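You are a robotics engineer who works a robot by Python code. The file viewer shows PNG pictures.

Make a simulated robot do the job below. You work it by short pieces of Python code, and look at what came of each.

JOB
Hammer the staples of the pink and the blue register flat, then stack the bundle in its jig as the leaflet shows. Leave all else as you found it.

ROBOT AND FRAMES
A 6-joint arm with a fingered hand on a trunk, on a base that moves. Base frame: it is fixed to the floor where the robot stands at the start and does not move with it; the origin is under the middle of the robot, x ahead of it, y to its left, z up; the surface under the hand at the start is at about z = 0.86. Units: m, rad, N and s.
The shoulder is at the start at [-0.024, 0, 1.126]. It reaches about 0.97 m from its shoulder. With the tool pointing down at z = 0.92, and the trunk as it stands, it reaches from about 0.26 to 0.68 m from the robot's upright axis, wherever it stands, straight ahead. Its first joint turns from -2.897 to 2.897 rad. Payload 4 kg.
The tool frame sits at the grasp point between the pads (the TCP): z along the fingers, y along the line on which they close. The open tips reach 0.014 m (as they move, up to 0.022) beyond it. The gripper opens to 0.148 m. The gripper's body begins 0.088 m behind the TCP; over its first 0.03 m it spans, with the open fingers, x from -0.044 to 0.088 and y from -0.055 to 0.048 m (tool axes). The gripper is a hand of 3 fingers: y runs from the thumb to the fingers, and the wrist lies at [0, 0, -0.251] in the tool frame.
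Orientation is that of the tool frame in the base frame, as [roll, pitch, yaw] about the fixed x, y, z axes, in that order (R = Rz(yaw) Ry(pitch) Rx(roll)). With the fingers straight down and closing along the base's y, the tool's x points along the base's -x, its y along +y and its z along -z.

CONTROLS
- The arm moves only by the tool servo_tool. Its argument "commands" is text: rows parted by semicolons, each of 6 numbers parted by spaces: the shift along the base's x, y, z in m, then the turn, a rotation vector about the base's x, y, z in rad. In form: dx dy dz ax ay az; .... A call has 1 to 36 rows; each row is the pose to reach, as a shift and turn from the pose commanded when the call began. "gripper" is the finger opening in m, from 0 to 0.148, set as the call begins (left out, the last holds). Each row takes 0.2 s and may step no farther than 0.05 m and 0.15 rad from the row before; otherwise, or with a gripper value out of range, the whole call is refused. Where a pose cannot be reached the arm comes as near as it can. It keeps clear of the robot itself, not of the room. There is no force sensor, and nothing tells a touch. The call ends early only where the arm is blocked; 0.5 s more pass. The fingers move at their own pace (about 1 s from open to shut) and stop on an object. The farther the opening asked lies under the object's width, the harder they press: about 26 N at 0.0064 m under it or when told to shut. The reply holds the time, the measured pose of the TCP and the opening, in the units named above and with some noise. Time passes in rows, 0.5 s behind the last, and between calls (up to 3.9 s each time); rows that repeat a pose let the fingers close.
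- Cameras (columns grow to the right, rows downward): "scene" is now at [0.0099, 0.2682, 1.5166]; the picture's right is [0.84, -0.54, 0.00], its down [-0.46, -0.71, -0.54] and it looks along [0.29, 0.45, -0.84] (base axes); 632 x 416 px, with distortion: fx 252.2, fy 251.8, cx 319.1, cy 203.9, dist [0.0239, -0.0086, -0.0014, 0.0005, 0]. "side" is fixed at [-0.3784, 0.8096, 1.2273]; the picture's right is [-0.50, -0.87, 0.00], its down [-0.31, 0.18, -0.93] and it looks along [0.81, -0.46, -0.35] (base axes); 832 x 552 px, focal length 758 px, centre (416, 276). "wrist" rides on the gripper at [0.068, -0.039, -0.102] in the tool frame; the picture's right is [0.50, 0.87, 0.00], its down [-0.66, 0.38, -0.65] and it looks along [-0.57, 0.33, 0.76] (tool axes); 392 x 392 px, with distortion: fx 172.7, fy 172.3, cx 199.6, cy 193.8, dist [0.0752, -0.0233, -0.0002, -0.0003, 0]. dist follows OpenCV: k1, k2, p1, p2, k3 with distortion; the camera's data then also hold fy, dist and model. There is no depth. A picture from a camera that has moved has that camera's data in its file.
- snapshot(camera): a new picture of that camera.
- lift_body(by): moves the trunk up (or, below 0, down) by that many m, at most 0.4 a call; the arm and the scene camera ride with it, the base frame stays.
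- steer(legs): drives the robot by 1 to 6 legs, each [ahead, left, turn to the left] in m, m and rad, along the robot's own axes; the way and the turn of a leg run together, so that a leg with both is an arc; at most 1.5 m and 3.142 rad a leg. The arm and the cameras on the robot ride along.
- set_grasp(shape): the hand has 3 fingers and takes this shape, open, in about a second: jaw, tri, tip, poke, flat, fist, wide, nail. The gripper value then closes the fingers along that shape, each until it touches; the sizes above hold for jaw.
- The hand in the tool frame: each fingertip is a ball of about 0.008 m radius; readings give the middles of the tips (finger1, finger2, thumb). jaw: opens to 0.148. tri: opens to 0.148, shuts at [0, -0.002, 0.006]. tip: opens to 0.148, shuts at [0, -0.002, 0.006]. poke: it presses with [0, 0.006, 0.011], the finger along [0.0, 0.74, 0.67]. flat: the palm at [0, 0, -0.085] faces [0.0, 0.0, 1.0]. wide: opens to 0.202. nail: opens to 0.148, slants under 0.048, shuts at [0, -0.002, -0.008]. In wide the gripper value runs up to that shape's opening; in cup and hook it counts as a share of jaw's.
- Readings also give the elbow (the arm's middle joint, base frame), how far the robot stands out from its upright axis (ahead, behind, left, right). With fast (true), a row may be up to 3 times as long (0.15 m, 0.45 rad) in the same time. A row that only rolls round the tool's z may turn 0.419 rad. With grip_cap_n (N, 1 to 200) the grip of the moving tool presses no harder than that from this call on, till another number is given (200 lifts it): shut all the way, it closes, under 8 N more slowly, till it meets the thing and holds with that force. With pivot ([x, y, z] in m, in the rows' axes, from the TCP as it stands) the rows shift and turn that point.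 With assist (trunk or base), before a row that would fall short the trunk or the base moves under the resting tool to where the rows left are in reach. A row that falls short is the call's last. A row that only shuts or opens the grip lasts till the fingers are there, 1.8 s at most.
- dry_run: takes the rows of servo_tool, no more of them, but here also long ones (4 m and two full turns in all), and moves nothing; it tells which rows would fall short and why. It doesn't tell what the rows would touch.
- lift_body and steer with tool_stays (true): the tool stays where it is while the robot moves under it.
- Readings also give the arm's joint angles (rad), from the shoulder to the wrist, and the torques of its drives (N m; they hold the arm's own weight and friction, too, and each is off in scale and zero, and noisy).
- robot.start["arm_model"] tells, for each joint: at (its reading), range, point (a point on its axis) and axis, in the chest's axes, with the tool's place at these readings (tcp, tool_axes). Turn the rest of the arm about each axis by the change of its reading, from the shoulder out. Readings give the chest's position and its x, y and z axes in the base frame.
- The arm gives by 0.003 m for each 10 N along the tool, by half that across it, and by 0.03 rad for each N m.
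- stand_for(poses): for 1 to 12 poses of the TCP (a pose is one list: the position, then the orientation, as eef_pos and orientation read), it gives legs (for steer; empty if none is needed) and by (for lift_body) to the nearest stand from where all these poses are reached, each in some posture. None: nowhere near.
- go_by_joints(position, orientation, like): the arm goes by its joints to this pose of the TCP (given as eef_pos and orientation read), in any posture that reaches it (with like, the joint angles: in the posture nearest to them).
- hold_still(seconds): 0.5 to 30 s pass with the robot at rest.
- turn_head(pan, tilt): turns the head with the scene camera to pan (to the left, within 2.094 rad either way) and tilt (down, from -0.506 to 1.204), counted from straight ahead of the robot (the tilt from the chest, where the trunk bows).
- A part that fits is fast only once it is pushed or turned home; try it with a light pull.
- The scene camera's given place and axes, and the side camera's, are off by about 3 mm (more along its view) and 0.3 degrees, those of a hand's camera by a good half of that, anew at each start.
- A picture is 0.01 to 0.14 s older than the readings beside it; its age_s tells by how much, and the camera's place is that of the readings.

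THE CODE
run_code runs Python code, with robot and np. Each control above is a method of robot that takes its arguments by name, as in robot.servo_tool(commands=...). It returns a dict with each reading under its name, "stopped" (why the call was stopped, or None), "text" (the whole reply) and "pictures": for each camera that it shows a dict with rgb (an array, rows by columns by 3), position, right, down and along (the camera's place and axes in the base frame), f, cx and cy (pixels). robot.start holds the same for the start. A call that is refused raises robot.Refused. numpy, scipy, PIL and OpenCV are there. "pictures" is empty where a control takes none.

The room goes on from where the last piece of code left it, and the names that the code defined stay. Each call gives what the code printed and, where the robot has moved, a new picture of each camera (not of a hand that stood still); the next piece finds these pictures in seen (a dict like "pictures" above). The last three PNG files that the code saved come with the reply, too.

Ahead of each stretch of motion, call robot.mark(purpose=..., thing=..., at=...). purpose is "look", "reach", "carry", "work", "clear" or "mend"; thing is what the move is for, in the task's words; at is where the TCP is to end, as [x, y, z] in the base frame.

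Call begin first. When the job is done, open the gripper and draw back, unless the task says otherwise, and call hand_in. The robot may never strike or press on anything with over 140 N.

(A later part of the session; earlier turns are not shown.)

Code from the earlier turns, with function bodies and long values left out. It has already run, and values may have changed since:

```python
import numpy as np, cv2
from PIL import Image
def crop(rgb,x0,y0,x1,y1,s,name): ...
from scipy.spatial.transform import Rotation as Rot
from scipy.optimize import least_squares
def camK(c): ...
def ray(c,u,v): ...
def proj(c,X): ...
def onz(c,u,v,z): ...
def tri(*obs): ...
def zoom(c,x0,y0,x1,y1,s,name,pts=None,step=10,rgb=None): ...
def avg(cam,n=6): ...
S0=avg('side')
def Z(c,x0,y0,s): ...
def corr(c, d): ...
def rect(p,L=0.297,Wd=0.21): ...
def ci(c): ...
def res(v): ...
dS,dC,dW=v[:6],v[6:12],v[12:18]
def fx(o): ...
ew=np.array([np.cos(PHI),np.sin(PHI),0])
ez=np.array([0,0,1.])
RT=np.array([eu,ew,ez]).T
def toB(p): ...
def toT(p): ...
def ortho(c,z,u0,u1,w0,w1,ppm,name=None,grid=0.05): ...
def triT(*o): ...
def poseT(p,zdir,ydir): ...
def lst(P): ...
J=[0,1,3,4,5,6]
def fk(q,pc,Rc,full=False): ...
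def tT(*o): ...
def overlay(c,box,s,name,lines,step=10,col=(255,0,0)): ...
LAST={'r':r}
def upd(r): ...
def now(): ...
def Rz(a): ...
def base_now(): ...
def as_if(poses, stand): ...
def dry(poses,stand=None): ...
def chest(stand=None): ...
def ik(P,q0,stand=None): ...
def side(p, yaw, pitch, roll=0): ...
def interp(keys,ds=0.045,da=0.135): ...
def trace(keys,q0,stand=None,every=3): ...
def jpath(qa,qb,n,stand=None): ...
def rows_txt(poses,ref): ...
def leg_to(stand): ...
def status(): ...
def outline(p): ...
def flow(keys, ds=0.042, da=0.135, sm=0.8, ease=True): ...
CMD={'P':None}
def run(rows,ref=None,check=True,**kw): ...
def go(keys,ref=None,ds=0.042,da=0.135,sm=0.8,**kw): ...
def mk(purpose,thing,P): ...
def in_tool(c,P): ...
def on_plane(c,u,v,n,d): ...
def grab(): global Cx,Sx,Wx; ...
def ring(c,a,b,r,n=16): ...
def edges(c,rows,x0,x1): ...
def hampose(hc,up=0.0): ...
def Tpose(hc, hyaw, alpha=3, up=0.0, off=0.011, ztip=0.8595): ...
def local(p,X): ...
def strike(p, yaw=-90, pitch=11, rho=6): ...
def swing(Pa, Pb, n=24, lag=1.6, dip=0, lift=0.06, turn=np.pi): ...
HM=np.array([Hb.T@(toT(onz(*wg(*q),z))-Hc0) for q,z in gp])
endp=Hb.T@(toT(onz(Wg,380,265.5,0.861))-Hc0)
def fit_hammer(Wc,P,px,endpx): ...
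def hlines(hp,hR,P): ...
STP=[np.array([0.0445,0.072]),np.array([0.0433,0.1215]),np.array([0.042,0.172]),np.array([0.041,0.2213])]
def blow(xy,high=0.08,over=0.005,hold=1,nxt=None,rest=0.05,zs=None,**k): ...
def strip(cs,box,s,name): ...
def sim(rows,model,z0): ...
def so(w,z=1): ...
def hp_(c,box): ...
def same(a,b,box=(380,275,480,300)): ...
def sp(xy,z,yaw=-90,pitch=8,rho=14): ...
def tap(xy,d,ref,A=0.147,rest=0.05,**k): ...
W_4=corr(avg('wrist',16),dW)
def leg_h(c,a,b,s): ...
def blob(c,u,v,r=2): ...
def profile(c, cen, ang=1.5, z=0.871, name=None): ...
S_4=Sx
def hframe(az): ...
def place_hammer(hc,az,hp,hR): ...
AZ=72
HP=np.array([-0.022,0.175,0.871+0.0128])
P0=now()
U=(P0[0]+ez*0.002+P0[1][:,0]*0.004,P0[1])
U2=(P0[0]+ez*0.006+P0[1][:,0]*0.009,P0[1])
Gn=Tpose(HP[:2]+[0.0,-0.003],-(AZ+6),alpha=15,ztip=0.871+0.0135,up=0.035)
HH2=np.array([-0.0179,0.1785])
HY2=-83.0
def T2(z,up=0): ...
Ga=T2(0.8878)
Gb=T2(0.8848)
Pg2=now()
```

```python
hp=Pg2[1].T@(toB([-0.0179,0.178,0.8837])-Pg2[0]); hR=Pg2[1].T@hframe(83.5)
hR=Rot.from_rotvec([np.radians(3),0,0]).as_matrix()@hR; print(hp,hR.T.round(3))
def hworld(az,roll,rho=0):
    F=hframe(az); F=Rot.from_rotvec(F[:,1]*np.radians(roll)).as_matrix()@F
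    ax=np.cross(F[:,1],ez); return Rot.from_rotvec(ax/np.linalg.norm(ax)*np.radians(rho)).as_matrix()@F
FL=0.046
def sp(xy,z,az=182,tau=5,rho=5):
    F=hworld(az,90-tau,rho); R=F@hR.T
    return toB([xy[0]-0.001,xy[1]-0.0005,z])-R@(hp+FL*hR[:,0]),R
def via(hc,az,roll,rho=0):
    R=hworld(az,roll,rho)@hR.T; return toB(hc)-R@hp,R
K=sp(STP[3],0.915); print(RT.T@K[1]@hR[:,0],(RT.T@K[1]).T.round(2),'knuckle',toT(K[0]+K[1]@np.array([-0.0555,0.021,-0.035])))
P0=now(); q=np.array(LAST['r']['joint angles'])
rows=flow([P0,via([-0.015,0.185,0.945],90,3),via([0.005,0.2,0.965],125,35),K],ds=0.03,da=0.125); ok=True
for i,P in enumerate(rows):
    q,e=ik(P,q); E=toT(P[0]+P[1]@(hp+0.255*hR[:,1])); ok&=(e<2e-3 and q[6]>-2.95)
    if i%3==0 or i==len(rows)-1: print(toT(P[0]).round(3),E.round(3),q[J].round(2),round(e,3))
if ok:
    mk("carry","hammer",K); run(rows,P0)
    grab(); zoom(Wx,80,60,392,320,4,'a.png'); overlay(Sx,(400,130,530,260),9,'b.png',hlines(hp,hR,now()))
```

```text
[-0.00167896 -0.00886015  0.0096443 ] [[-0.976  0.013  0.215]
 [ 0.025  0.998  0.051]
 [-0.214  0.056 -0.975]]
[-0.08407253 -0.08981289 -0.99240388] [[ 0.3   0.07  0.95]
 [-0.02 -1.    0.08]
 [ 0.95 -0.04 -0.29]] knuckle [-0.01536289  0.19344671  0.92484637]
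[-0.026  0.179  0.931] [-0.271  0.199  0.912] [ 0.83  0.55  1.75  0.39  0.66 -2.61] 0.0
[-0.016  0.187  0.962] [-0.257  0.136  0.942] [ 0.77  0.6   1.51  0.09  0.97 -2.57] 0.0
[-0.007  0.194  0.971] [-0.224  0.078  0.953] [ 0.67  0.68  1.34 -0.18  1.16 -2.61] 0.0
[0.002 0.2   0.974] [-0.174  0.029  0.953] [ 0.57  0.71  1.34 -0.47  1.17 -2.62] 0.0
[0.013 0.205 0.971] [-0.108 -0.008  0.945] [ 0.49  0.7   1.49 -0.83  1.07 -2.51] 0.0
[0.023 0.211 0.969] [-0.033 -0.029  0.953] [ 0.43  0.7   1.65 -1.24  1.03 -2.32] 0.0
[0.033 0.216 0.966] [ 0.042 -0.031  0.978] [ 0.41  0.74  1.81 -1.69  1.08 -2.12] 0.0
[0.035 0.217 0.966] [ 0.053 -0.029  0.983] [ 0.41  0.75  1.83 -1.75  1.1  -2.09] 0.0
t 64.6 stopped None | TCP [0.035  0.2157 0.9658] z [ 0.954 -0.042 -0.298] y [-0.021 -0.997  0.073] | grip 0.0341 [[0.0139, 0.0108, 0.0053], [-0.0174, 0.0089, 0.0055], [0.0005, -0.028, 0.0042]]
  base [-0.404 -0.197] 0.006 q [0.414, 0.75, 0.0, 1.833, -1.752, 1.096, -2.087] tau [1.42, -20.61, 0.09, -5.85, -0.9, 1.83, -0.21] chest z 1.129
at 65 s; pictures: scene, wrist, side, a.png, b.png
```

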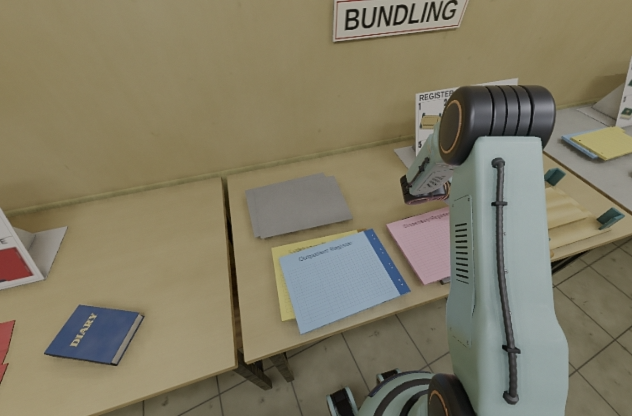

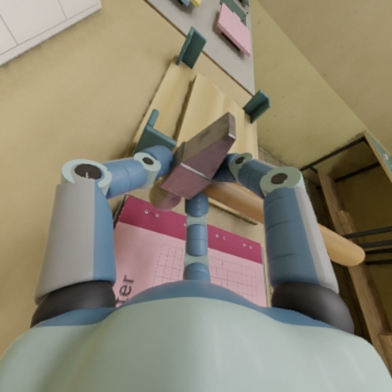

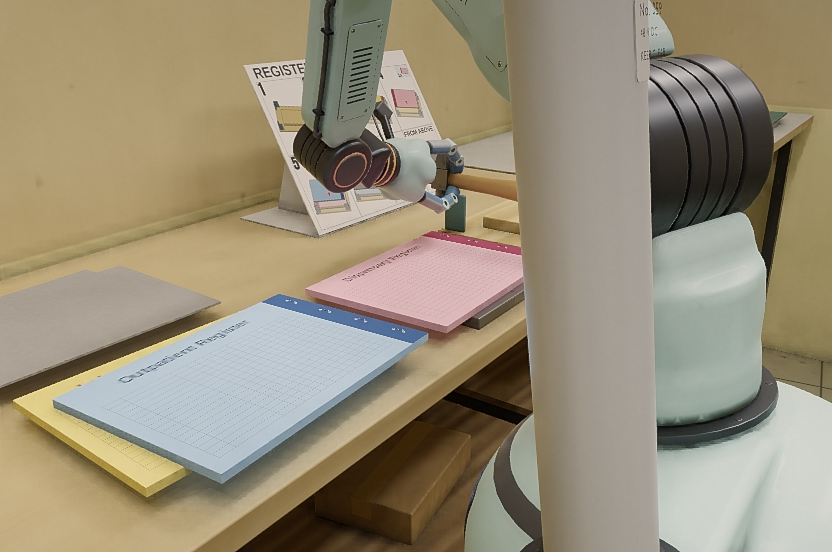

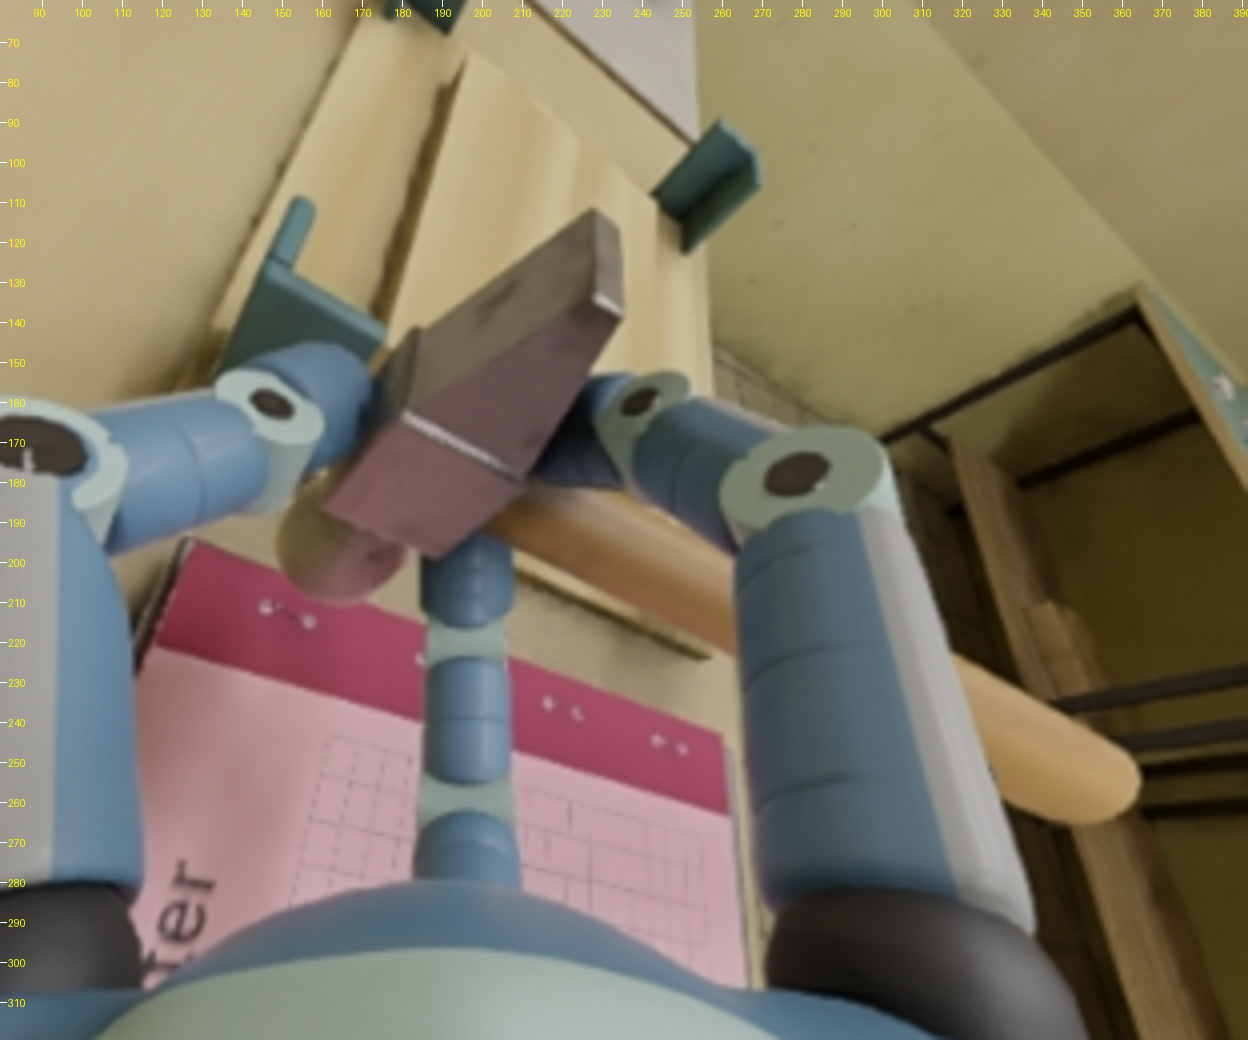

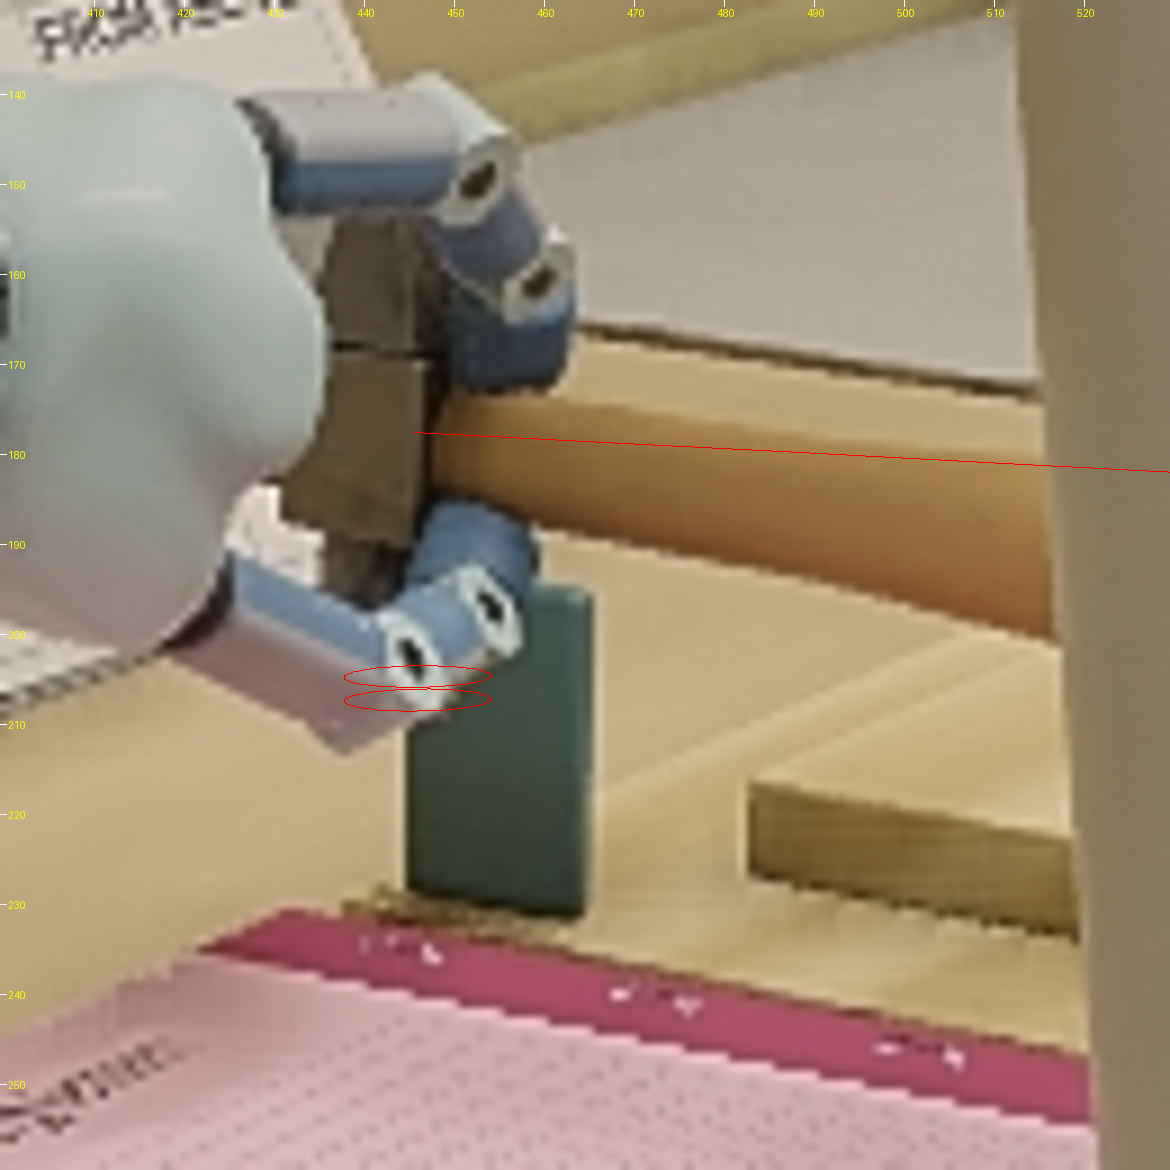

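```python
def fit_hammer(Wc,P,px,endpx,hp0,hR0):
    c=in_tool(Wc,P); M=np.r_[HM,[endp]]; px=np.array(list(px)+[endpx],float)
    def f(x): return np.r_[((proj(c,M@(Rot.from_rotvec(x[3:]).as_matrix()@hR0).T+hp0+x[:3])-px)).ravel(),x[:3]/0.002]
    o=least_squares(f,np.zeros(6)); x=o.x
    return hp0+x[:3],Rot.from_rotvec(x[3:]).as_matrix()@hR0,o.fun.round(1)
px=[(80+a/4,60+b/4) for a,b in[(406,412),(526,484),(435,557),(322,510),(594,296),(622,318),(593,208),(416,327)]]
hp,hR,e=fit_hammer(Wx,now(),px,(80+1100/4,60+785/4),hp,hR); print(hp,hR.T.round(3),e)
Pn=now(); print('face dir',RT.T@Pn[1]@hR[:,0],'face',toT(Pn[0]+Pn[1]@(hp+0.046*hR[:,0])))
print([profile(Wx,s+[0.001,0])[1] for s in STP])
def sp(xy,z,az=182,tau=3,rho=2):
    F=hworld(az,90-tau,rho); R=F@hR.T
    return toB([xy[0]-0.0005,xy[1],z])-R@(hp+FL*hR[:,0]),R
K=sp(STP[3],0.872); print((RT.T@K[1]).T.round(2),'knuckle',toT(K[0]+K[1]@np.array([-0.0555,0.021,-0.035])))
mk("work","staples of the pink register",K)
ref=CMD['P']
for z in (0.879,0.870):
    K=sp(STP[3],z); go([K],ref=ref,ds=0.02); ref=K; Pn=now()
    print('   face',toT(Pn[0]+Pn[1]@(hp+0.046*hR[:,0])).round(4),'cmd tcp',toT(K[0]).round(4))
grab(); overlay(Wx,(110,140,250,250),9,'a.png',hlines(hp,hR,now())); overlay(Sx,(400,150,530,280),9,'b.png',hlines(hp,hR,now()))
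```

```text
[-0.00176765 -0.01063951  0.00740067] [[-0.968 -0.072  0.24 ]
 [-0.059  0.996  0.061]
 [-0.243  0.045 -0.969]] [-0.3  0.3  0.5 -1.5  0.7  0.1 -0.4 -0.7 -0.2  0.4  0.5 -0.2 -0.4  0.6
  0.   0.6 -0.   0.1 -0.  -0.9 -1.1]
face dir [-0.0604096   0.00101443 -0.99817316] face [0.03893743 0.2258878  0.91522163]
[array([0.0452, 0.0695]), array([0.0435, 0.1202]), array([0.0456, 0.1712]), array([0.0408, 0.2202])]
[[ 0.29  0.1   0.95]
 [-0.01 -0.99  0.11]
 [ 0.96 -0.04 -0.29]] knuckle [-0.01351058  0.18759528  0.88245473]
t 65.7 stopped None | TCP [0.0371 0.213  0.9304] z [ 0.957 -0.038 -0.287] y [-0.008 -0.995  0.104] | grip 0.0335 [[0.0149, 0.0106, 0.0053], [-0.0174, 0.0089, 0.0055], [0.0005, -0.028, 0.0042]]
  base [-0.404 -0.197] 0.006 q [0.415, 0.834, 0.0, 1.819, -1.799, 1.119, -2.04] tau [1.87, -22.2, -0.31, -5.36, -0.67, 1.87, -0.25] chest z 1.129
   face [0.0414 0.2217 0.8796] cmd tcp [0.0362 0.2129 0.9299]
t 66.4 stopped None | TCP [0.0366 0.2115 0.923 ] z [ 0.958 -0.037 -0.284] y [-0.009 -0.995  0.102] | grip 0.0339 [[0.0149, 0.0106, 0.0053], [-0.0161, 0.0093, 0.0053], [0.0005, -0.028, 0.0042]]
  base [-0.404 -0.197] 0.006 q [0.414, 0.852, 0.0, 1.813, -1.805, 1.126, -2.025] tau [1.14, -18.51, -0.3, -4.37, -0.47, 0.68, -0.26] chest z 1.129
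   face [0.0411 0.2203 0.8722] cmd tcp [0.0362 0.2129 0.9209]
at 66 s; pictures: scene, wrist, side, a.png, b.png
```

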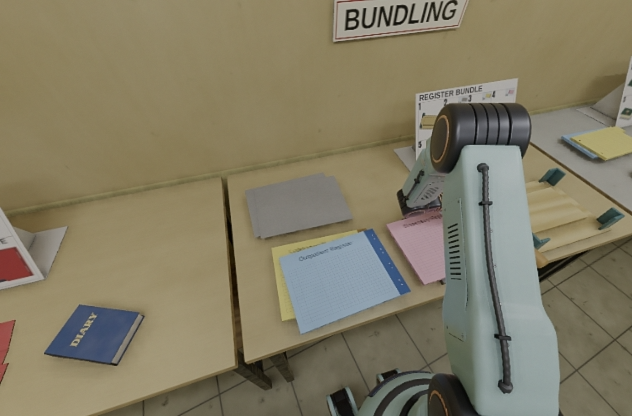

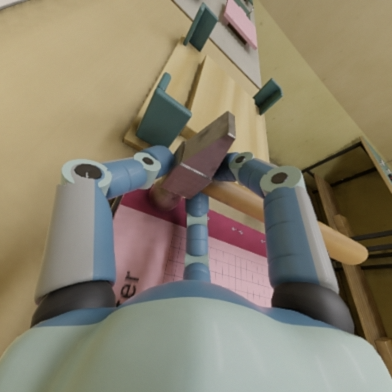

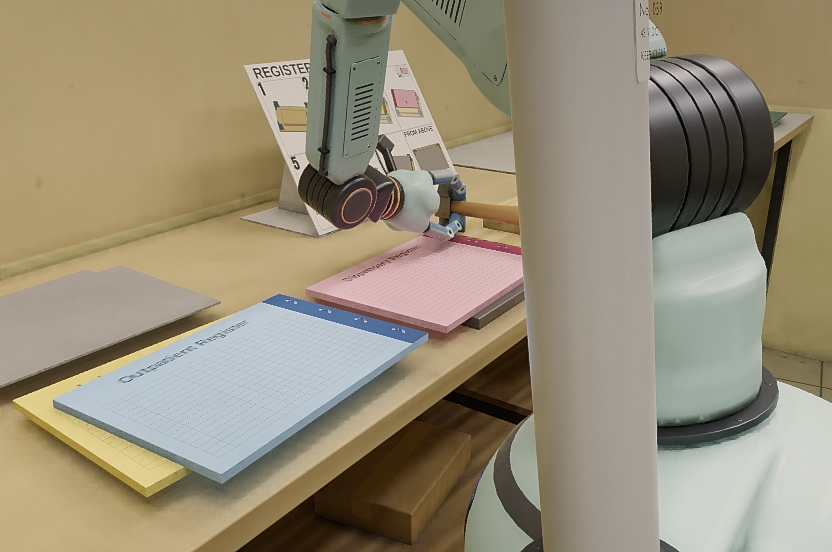

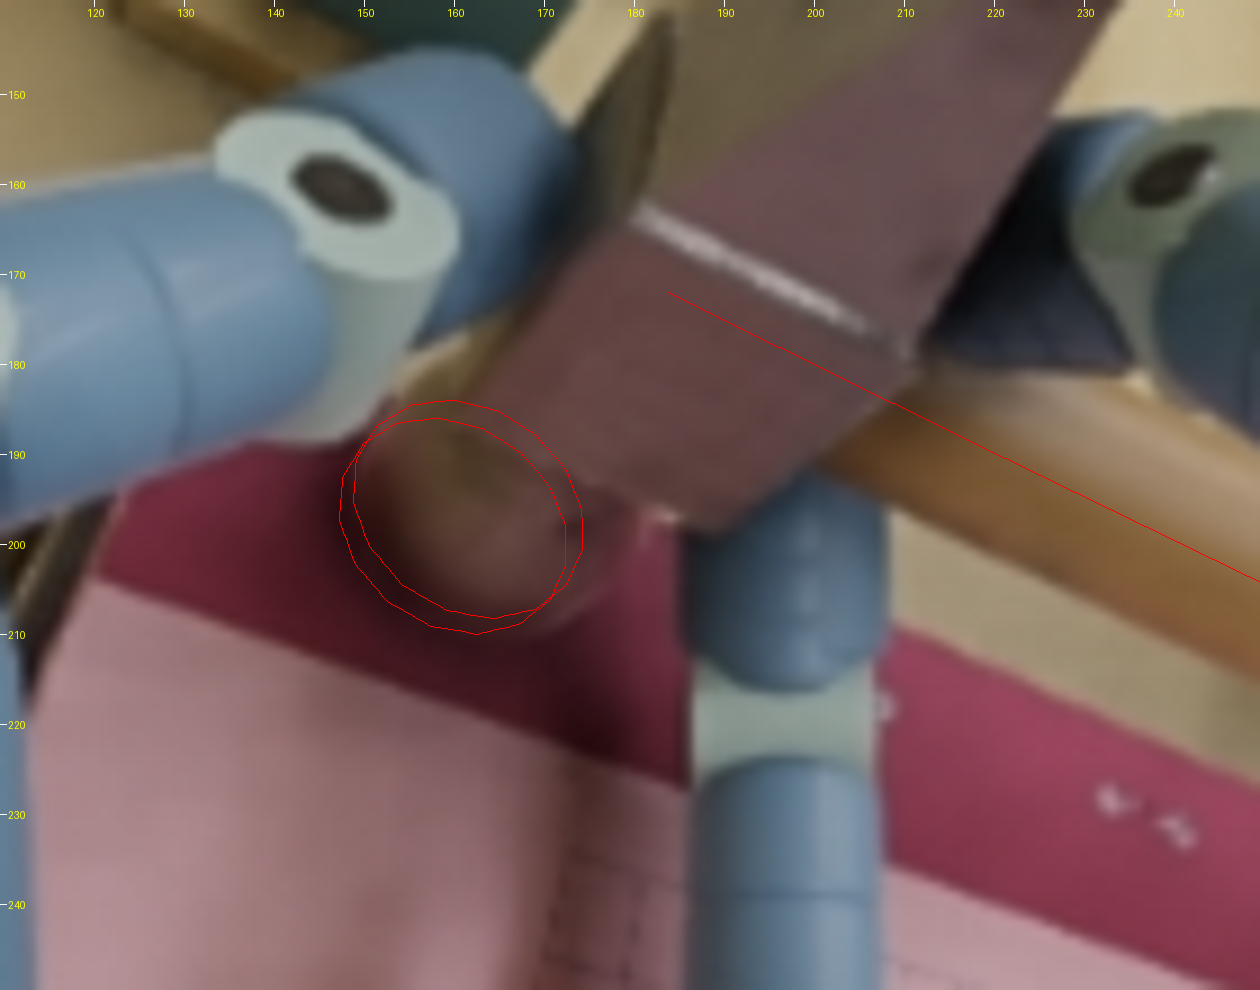

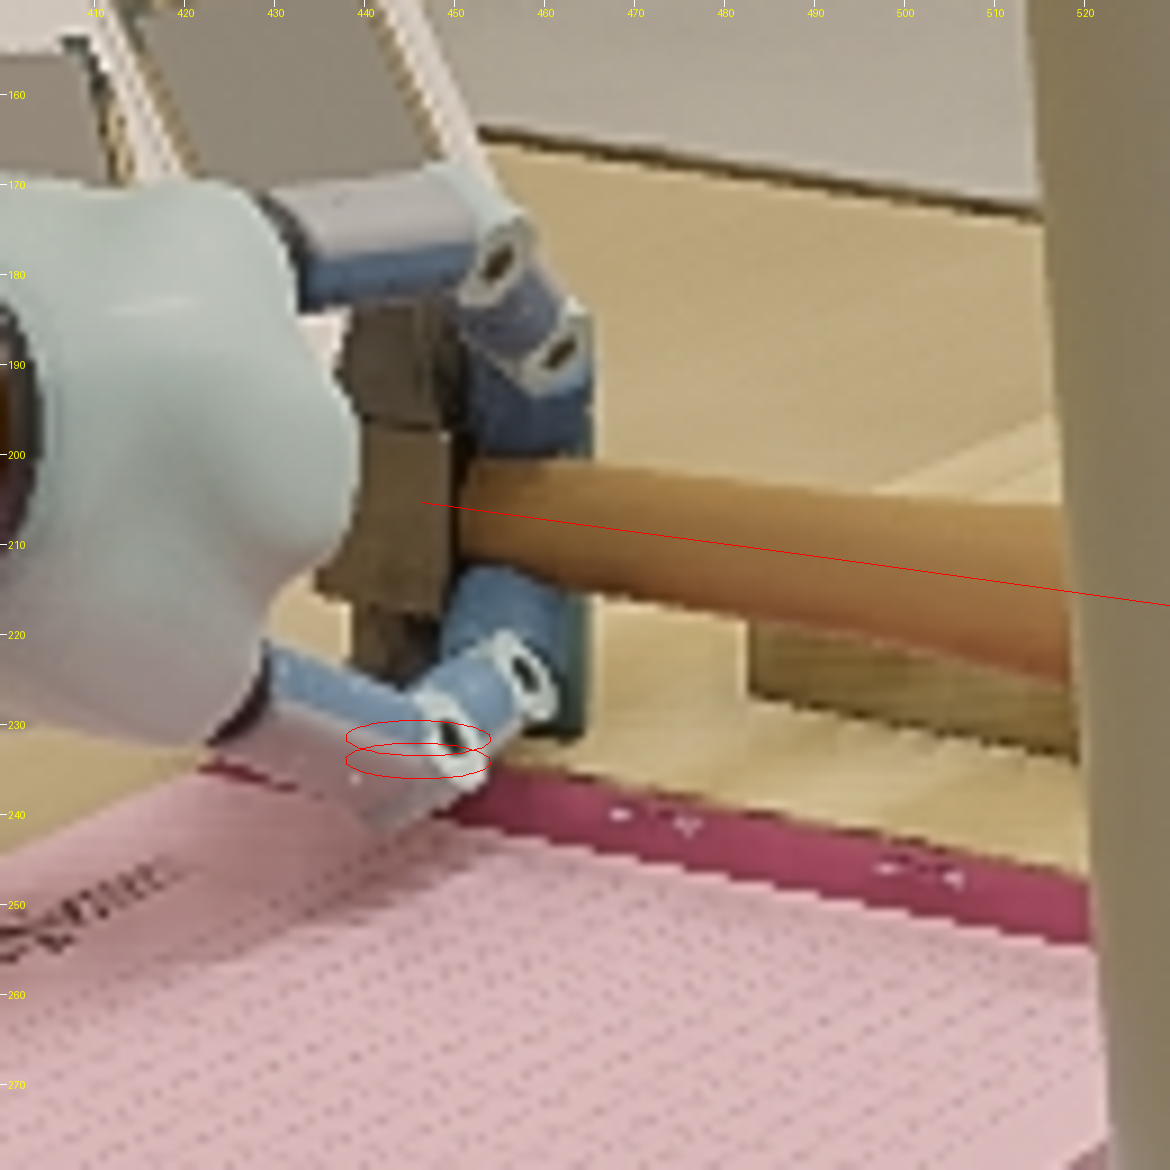

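```python
ZS=0.873
def hit(xy,d,ref,A=0.147,rest=0.05,hold=1,**k):
    top=sp(xy,ZS+A-d,**k)
    wind=flow([ref,top],ds=0.05,da=0.12,ease=False)
    return wind+[top]+[sp(xy,ZS-d,**k)]*(1+hold)+[sp(xy,ZS+rest,**k)]*2
W_6=None
ref=CMD['P']
run(hit(STP[3],0.021,ref),ref=ref,fast=True)
grab(); W_6=corr(avg('wrist',16),dW)
zoom(W_6,125,195,265,260,9,'a.png',step=5)
zoom(Wx,80,60,392,320,4,'b.png'); strip([S0,S_4,Sx],(425,226,515,254),13,'c.png')
```

```text
t 68.6 stopped None | TCP [0.0326 0.2137 0.9748] z [ 0.957 -0.037 -0.289] y [-0.005 -0.994  0.111] | grip 0.0342 [[0.0181, 0.0123, 0.0062], [-0.011, 0.0075, 0.0034], [-0.0002, -0.0288, 0.0056]]
  base [-0.404 -0.197] 0.006 q [0.41, 0.731, 0.0, 1.85, -1.756, 1.105, -2.128] tau [1.64, -21.63, -0.11, -5.96, -0.91, 2.03, -0.14] chest z 1.1289
at 69 s; pictures: scene, wrist, side, a.png, b.png, c.png
```

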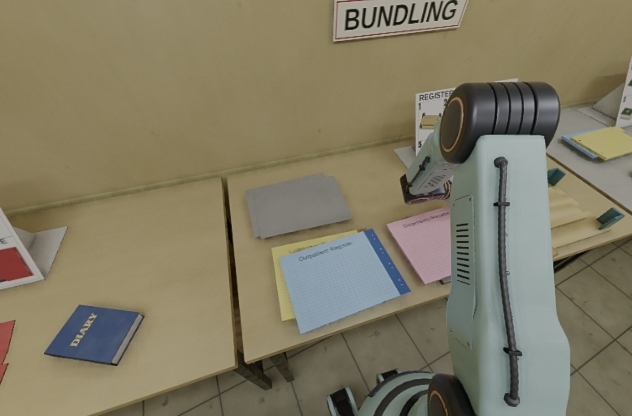

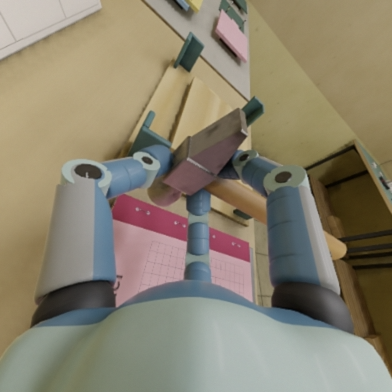

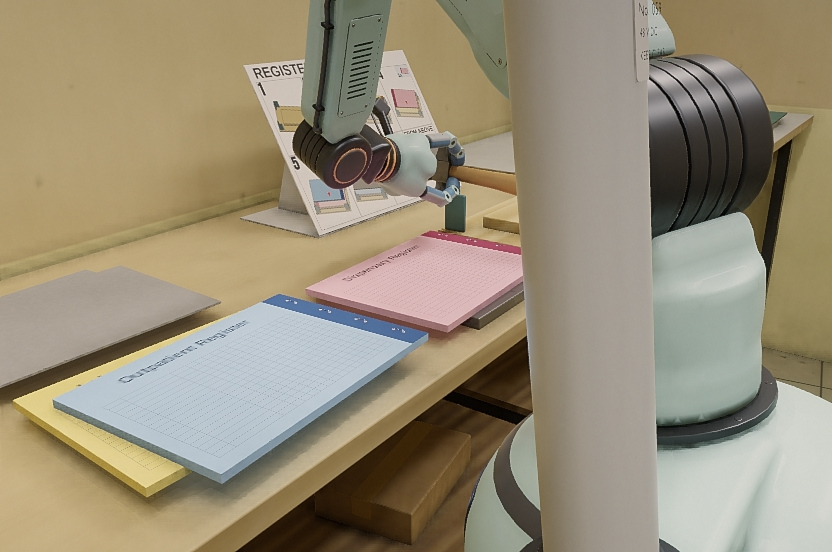

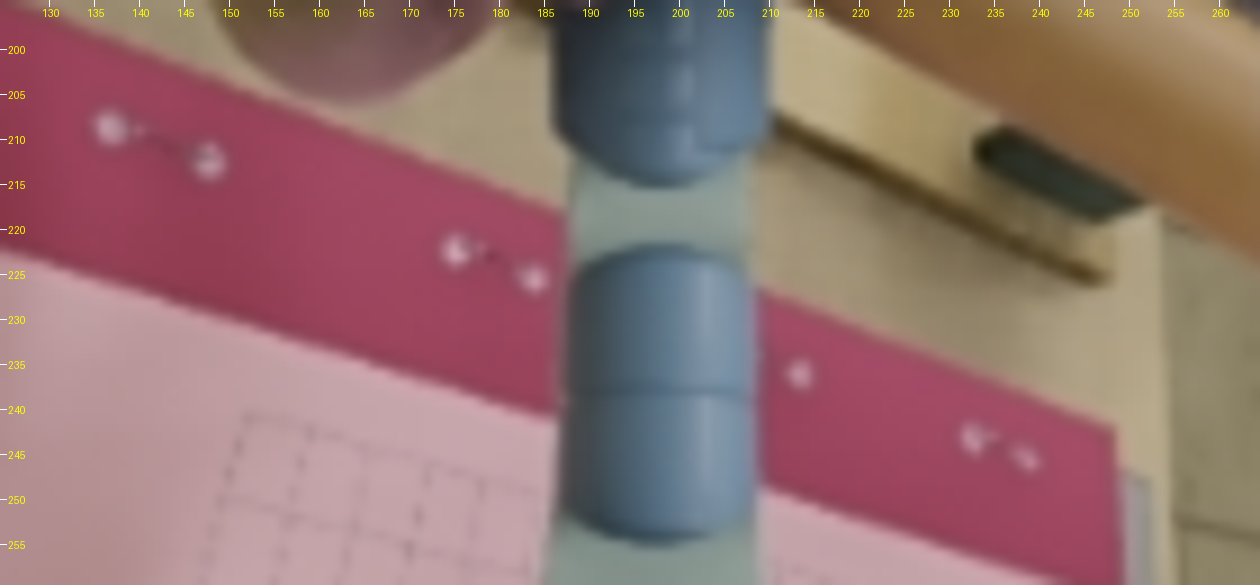

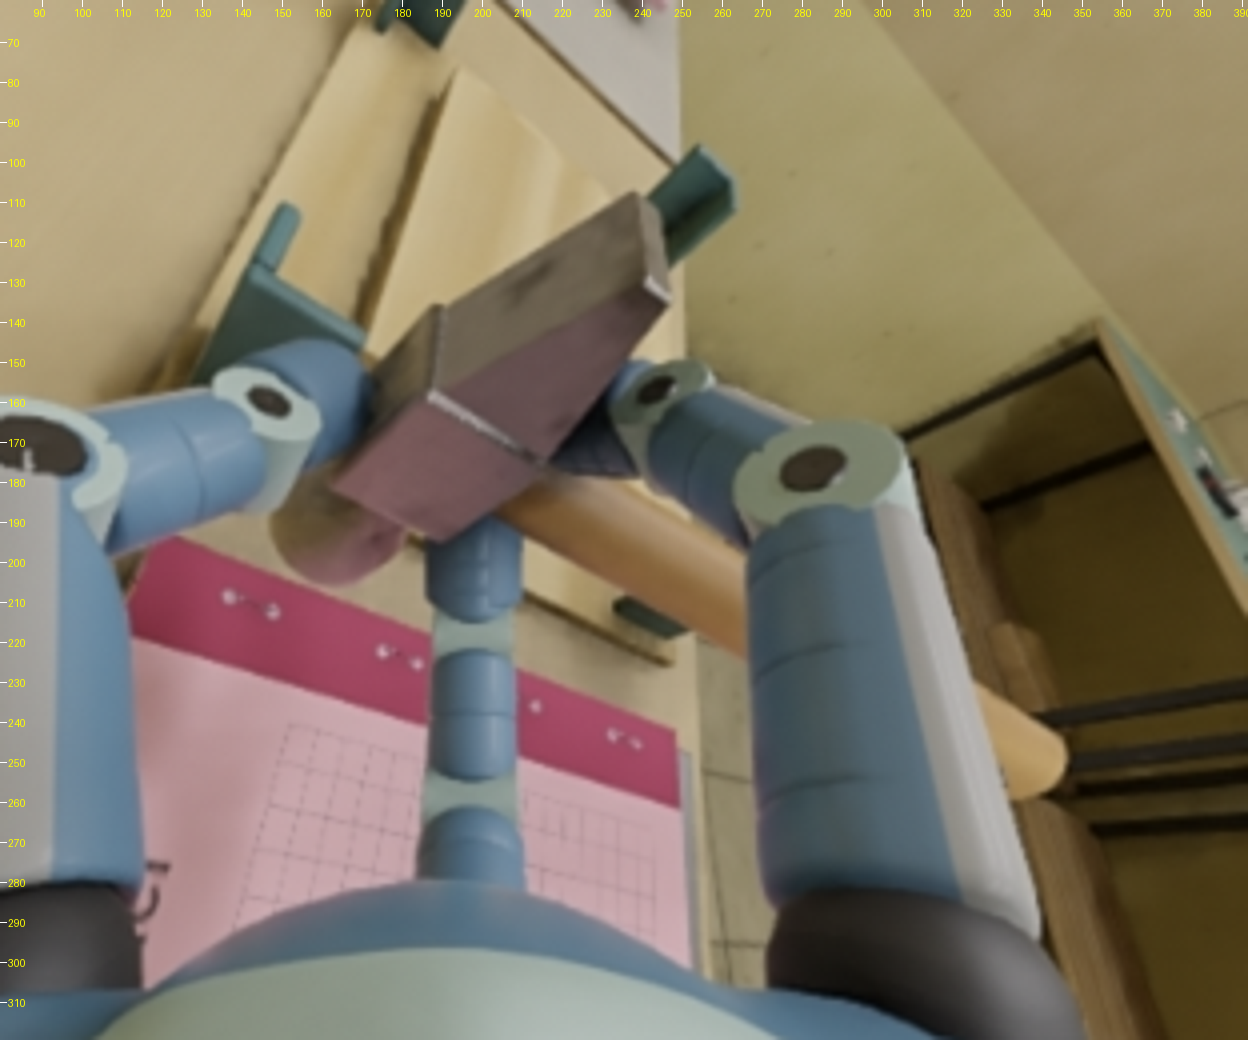

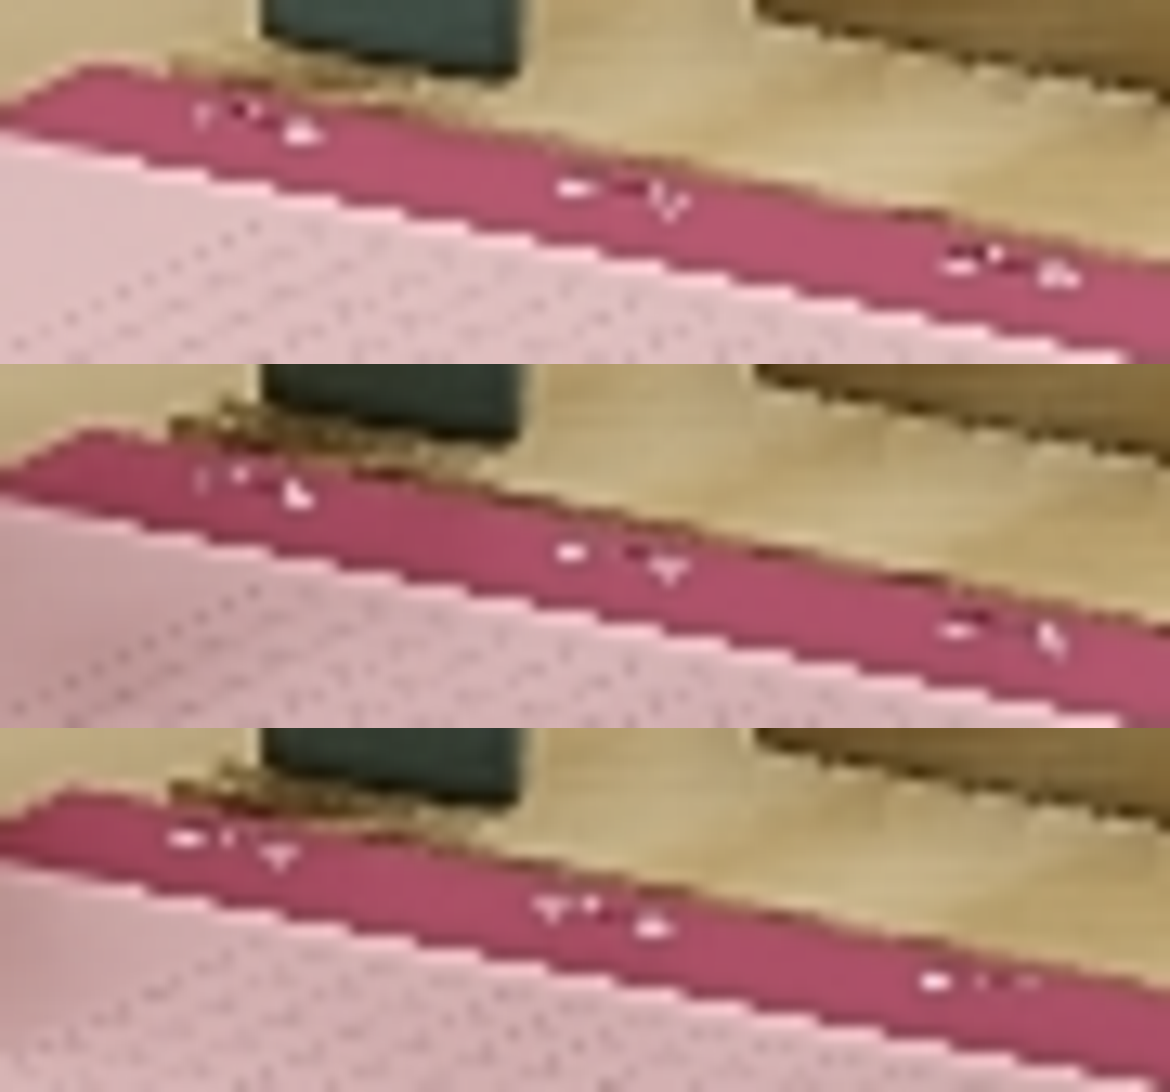

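```python
rowsI=[]
for c,dw in ((W_4,-0.002),(W_6,0.003)):
    a,m=profile(c,STP[3]+[0.001,dw]); b,m2=profile(c,STP[2]+[0.001,dw]); rowsI.append(np.concatenate([a,b],1)); print(m,m2)
Image.fromarray(np.concatenate(rowsI,0)).save('a.png')
zoom(W_6,130,200,192,232,20,'b.png',step=5)
px=[(80+a/4,60+b/4) for a,b in[(432,393),(545,462),(443,541),(333,486),(646,280),(669,301),(636,191),(440,304)]]
hp,hR,e=fit_hammer(Wx,now(),px,(80+1030/4,60+760/4),hp,hR); print(hp,hR.T.round(3),e)
Pn=now(); print('face dir',RT.T@Pn[1]@hR[:,0],'face',toT(Pn[0]+Pn[1]@(hp+0.046*hR[:,0])), 'cmd',toT(CMD['P'][0]))
```

```text
[0.0434 0.2186] [0.0446 0.1678]
[0.0422 0.2226] [0.044  0.1722]
[ 0.00356836 -0.00980877  0.00754963] [[-0.961 -0.15   0.231]
 [-0.127  0.985  0.113]
 [-0.245  0.079 -0.966]] [ 0.4 -0.3  1.  -0.2  0.5 -0.4 -0.6 -0.1 -0.5  0.2  0.6  0.3 -1.   0.3
 -0.6  0.4 -0.1  0.2  2.7  0.4  0.1]
face dir [-0.05832413  0.03975154 -0.99750595] face [0.03823303 0.22533244 0.92903494] cmd [0.03621733 0.21286977 0.97388474]
at 69 s; pictures: a.png, b.png
```

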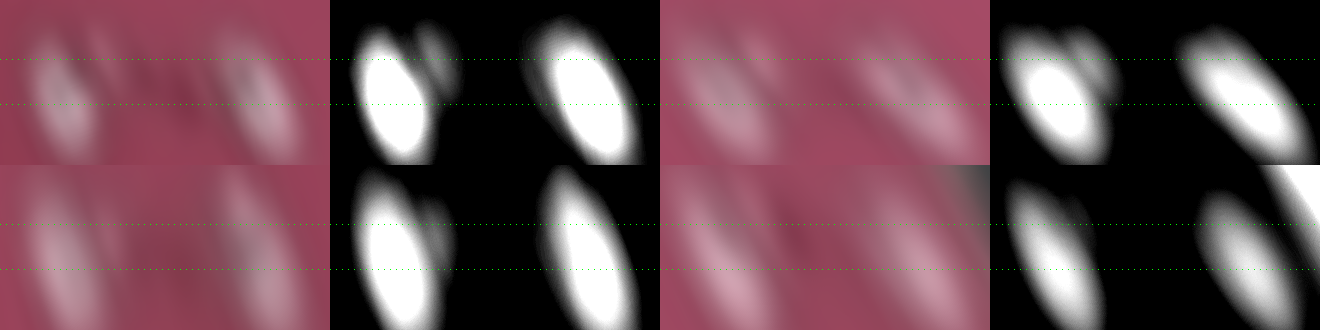

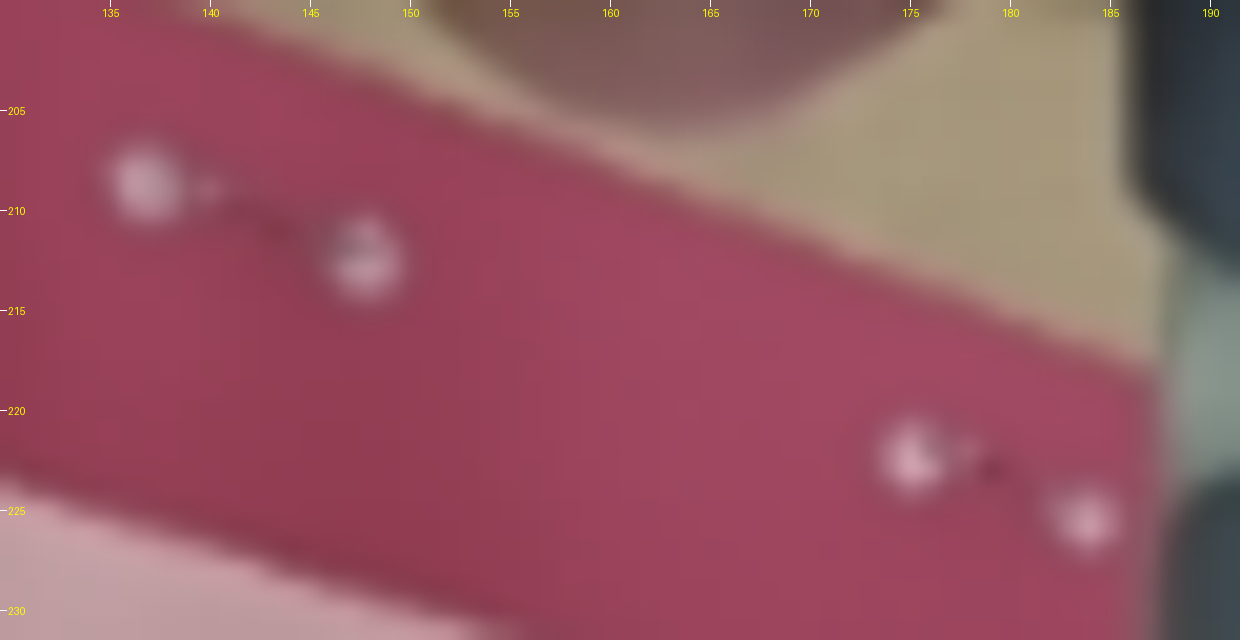

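```python
Wt=in_tool(W_6,now())
def cam_at(P):
    c=dict(Wt); c['position']=P[0]+P[1]@Wt['position']
    for k in('right','down','along'): c[k]=P[1]@Wt[k]
    return c
def sens(P,s):
    c=cam_at(P); X=toB([s[0],s[1],0.871]); a,b,d=proj(c,[X,X+ez*.001,X+ew*.001]); b=b-a;d=d-a
    return a.round(0).tolist(),round(abs(b[0]*d[1]-b[1]*d[0])/np.linalg.norm(d),2),round(np.linalg.norm(d),2)
for tau in (3,15,28):
  for du in (-0.04,-0.07,-0.10):
    P=sp([0.04+du,0.2],0.885,tau=tau); print(tau,du,[sens(P,s) for s in STP[:0:-1]])
```

```text
3 -0.04 [([145.0, 157.0], np.float64(0.63), np.float64(1.05)), ([184.0, 178.0], np.float64(0.55), np.float64(0.79)), ([215.0, 195.0], np.float64(0.5), np.float64(0.63))]
3 -0.07 [([153.0, 137.0], np.float64(0.66), np.float64(0.97)), ([188.0, 160.0], np.float64(0.58), np.float64(0.75)), ([216.0, 178.0], np.float64(0.52), np.float64(0.6))]
3 -0.1 [([159.0, 121.0], np.float64(0.67), np.float64(0.91)), ([191.0, 144.0], np.float64(0.59), np.float64(0.71)), ([217.0, 162.0], np.float64(0.54), np.float64(0.58))]
15 -0.04 [([149.0, 150.0], np.float64(0.52), np.float64(1.08)), ([188.0, 173.0], np.float64(0.45), np.float64(0.8)), ([219.0, 191.0], np.float64(0.4), np.float64(0.63))]
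15 -0.07 [([159.0, 128.0], np.float64(0.59), np.float64(1.02)), ([195.0, 153.0], np.float64(0.52), np.float64(0.78)), ([224.0, 172.0], np.float64(0.47), np.float64(0.62))]
15 -0.1 [([167.0, 108.0], np.float64(0.65), np.float64(0.98)), ([201.0, 134.0], np.float64(0.58), np.float64(0.76)), ([228.0, 154.0], np.float64(0.52), np.float64(0.6))]
28 -0.04 [([153.0, 145.0], np.float64(0.36), np.float64(1.12)), ([194.0, 169.0], np.float64(0.32), np.float64(0.82)), ([225.0, 187.0], np.float64(0.28), np.float64(0.64))]
28 -0.07 [([166.0, 119.0], np.float64(0.5), np.float64(1.1)), ([203.0, 146.0], np.float64(0.44), np.float64(0.82)), ([233.0, 167.0], np.float64(0.39), np.float64(0.64))]
28 -0.1 [([177.0, 94.0], np.float64(0.62), np.float64(1.09)), ([212.0, 124.0], np.float64(0.54), np.float64(0.81)), ([240.0, 147.0], np.float64(0.49), np.float64(0.64))]
at 69 s; pictures: none, as the robot has not moved
```

```python
def lookpose(s,rho=46,pitch=6,h=0.062,back=0.10,lat=0.0,yaw=-90):
    R=strike([0,0,0],yaw,pitch,rho)[1]; a=np.radians(yaw); f=np.array([-np.sin(a),np.cos(a),0]); l=np.cross(ez,f)
    cam=toB(np.array([s[0],s[1],0])-f*back+l*lat); p=cam-R@Wt['position']; p[2]=0.871+h
    return p,R
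def lowest(P):
    pts_=[hp+FL*hR[:,0]+0.0135*(np.cos(t)*hR[:,1]+np.sin(t)*hR[:,2]) for t in np.linspace(0,6.28,12)]
    kn=[np.array([0,-0.058,-0.039]),np.array([-0.044,0.0255,-0.035]),np.array([0,-0.037,-0.09]),np.array([-0.032,0.0185,-0.09])]
    return round(min((P[0]+P[1]@x)[2] for x in pts_),4),round(min((P[0]+P[1]@x)[2] for x in kn)-0.012,4)
for back,lat in((0.09,0),(0.11,0),(0.10,-0.02)):
    P=lookpose(STP[3]+[0,.002],back=back,lat=lat); print(back,lat,[sens(P,s) for s in STP[:1:-1]],lowest(P),ik(P,LAST['r']['joint angles'])[0].round(2))
PL=lookpose(STP[3]+[0,.002],back=0.105,lat=-0.012)
print([sens(PL,s) for s in STP[:0:-1]])
mk("look","staples of the pink register",PL)
go([PL],ref=CMD['P'],ds=0.03)
grab(); W_7=corr(avg('wrist',16),dW); zoom(W_7,0,40,200,200,6,'a.png')
```

```text
0.09 0 [([38.0, 94.0], np.float64(1.55), np.float64(2.91)), ([102.0, 175.0], np.float64(1.12), np.float64(1.49))] (np.float64(0.8832), np.float64(0.8836)) [ 0.48  0.88  0.    1.99 -2.03  1.35 -2.48]
0.11 0 [([65.0, 85.0], np.float64(1.42), np.float64(2.45)), ([115.0, 159.0], np.float64(1.06), np.float64(1.35))] (np.float64(0.8832), np.float64(0.8836)) [ 0.44  0.87  0.    2.03 -1.99  1.36 -2.46]
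0.1 -0.02 [([18.0, 40.0], np.float64(1.72), np.float64(3.36)), ([91.0, 141.0], np.float64(1.22), np.float64(1.79))] (np.float64(0.8832), np.float64(0.8836)) [ 0.49  0.87  0.    2.07 -2.04  1.37 -2.42]
[([40.0, 60.0], np.float64(1.58), np.float64(2.97)), ([102.0, 148.0], np.float64(1.14), np.float64(1.58)), ([137.0, 198.0], np.float64(0.9), np.float64(0.95))]
t 70.5 stopped None | TCP [0.0356 0.1385 0.9346] z [ 0.994  0.003 -0.106] y [ 0.079 -0.692  0.718] | grip 0.0347 [[0.0231, 0.0081, 0.0059], [-0.0078, 0.0089, 0.0018], [-0.0002, -0.0288, 0.0056]]
  base [-0.404 -0.197] 0.006 q [0.466, 0.871, 0.0, 2.051, -2.019, 1.368, -2.442] tau [1.75, -20.2, -0.33, -3.33, -0.08, 2.17, -0.06] chest z 1.129
at 71 s; pictures: scene, wrist, side, a.png
```

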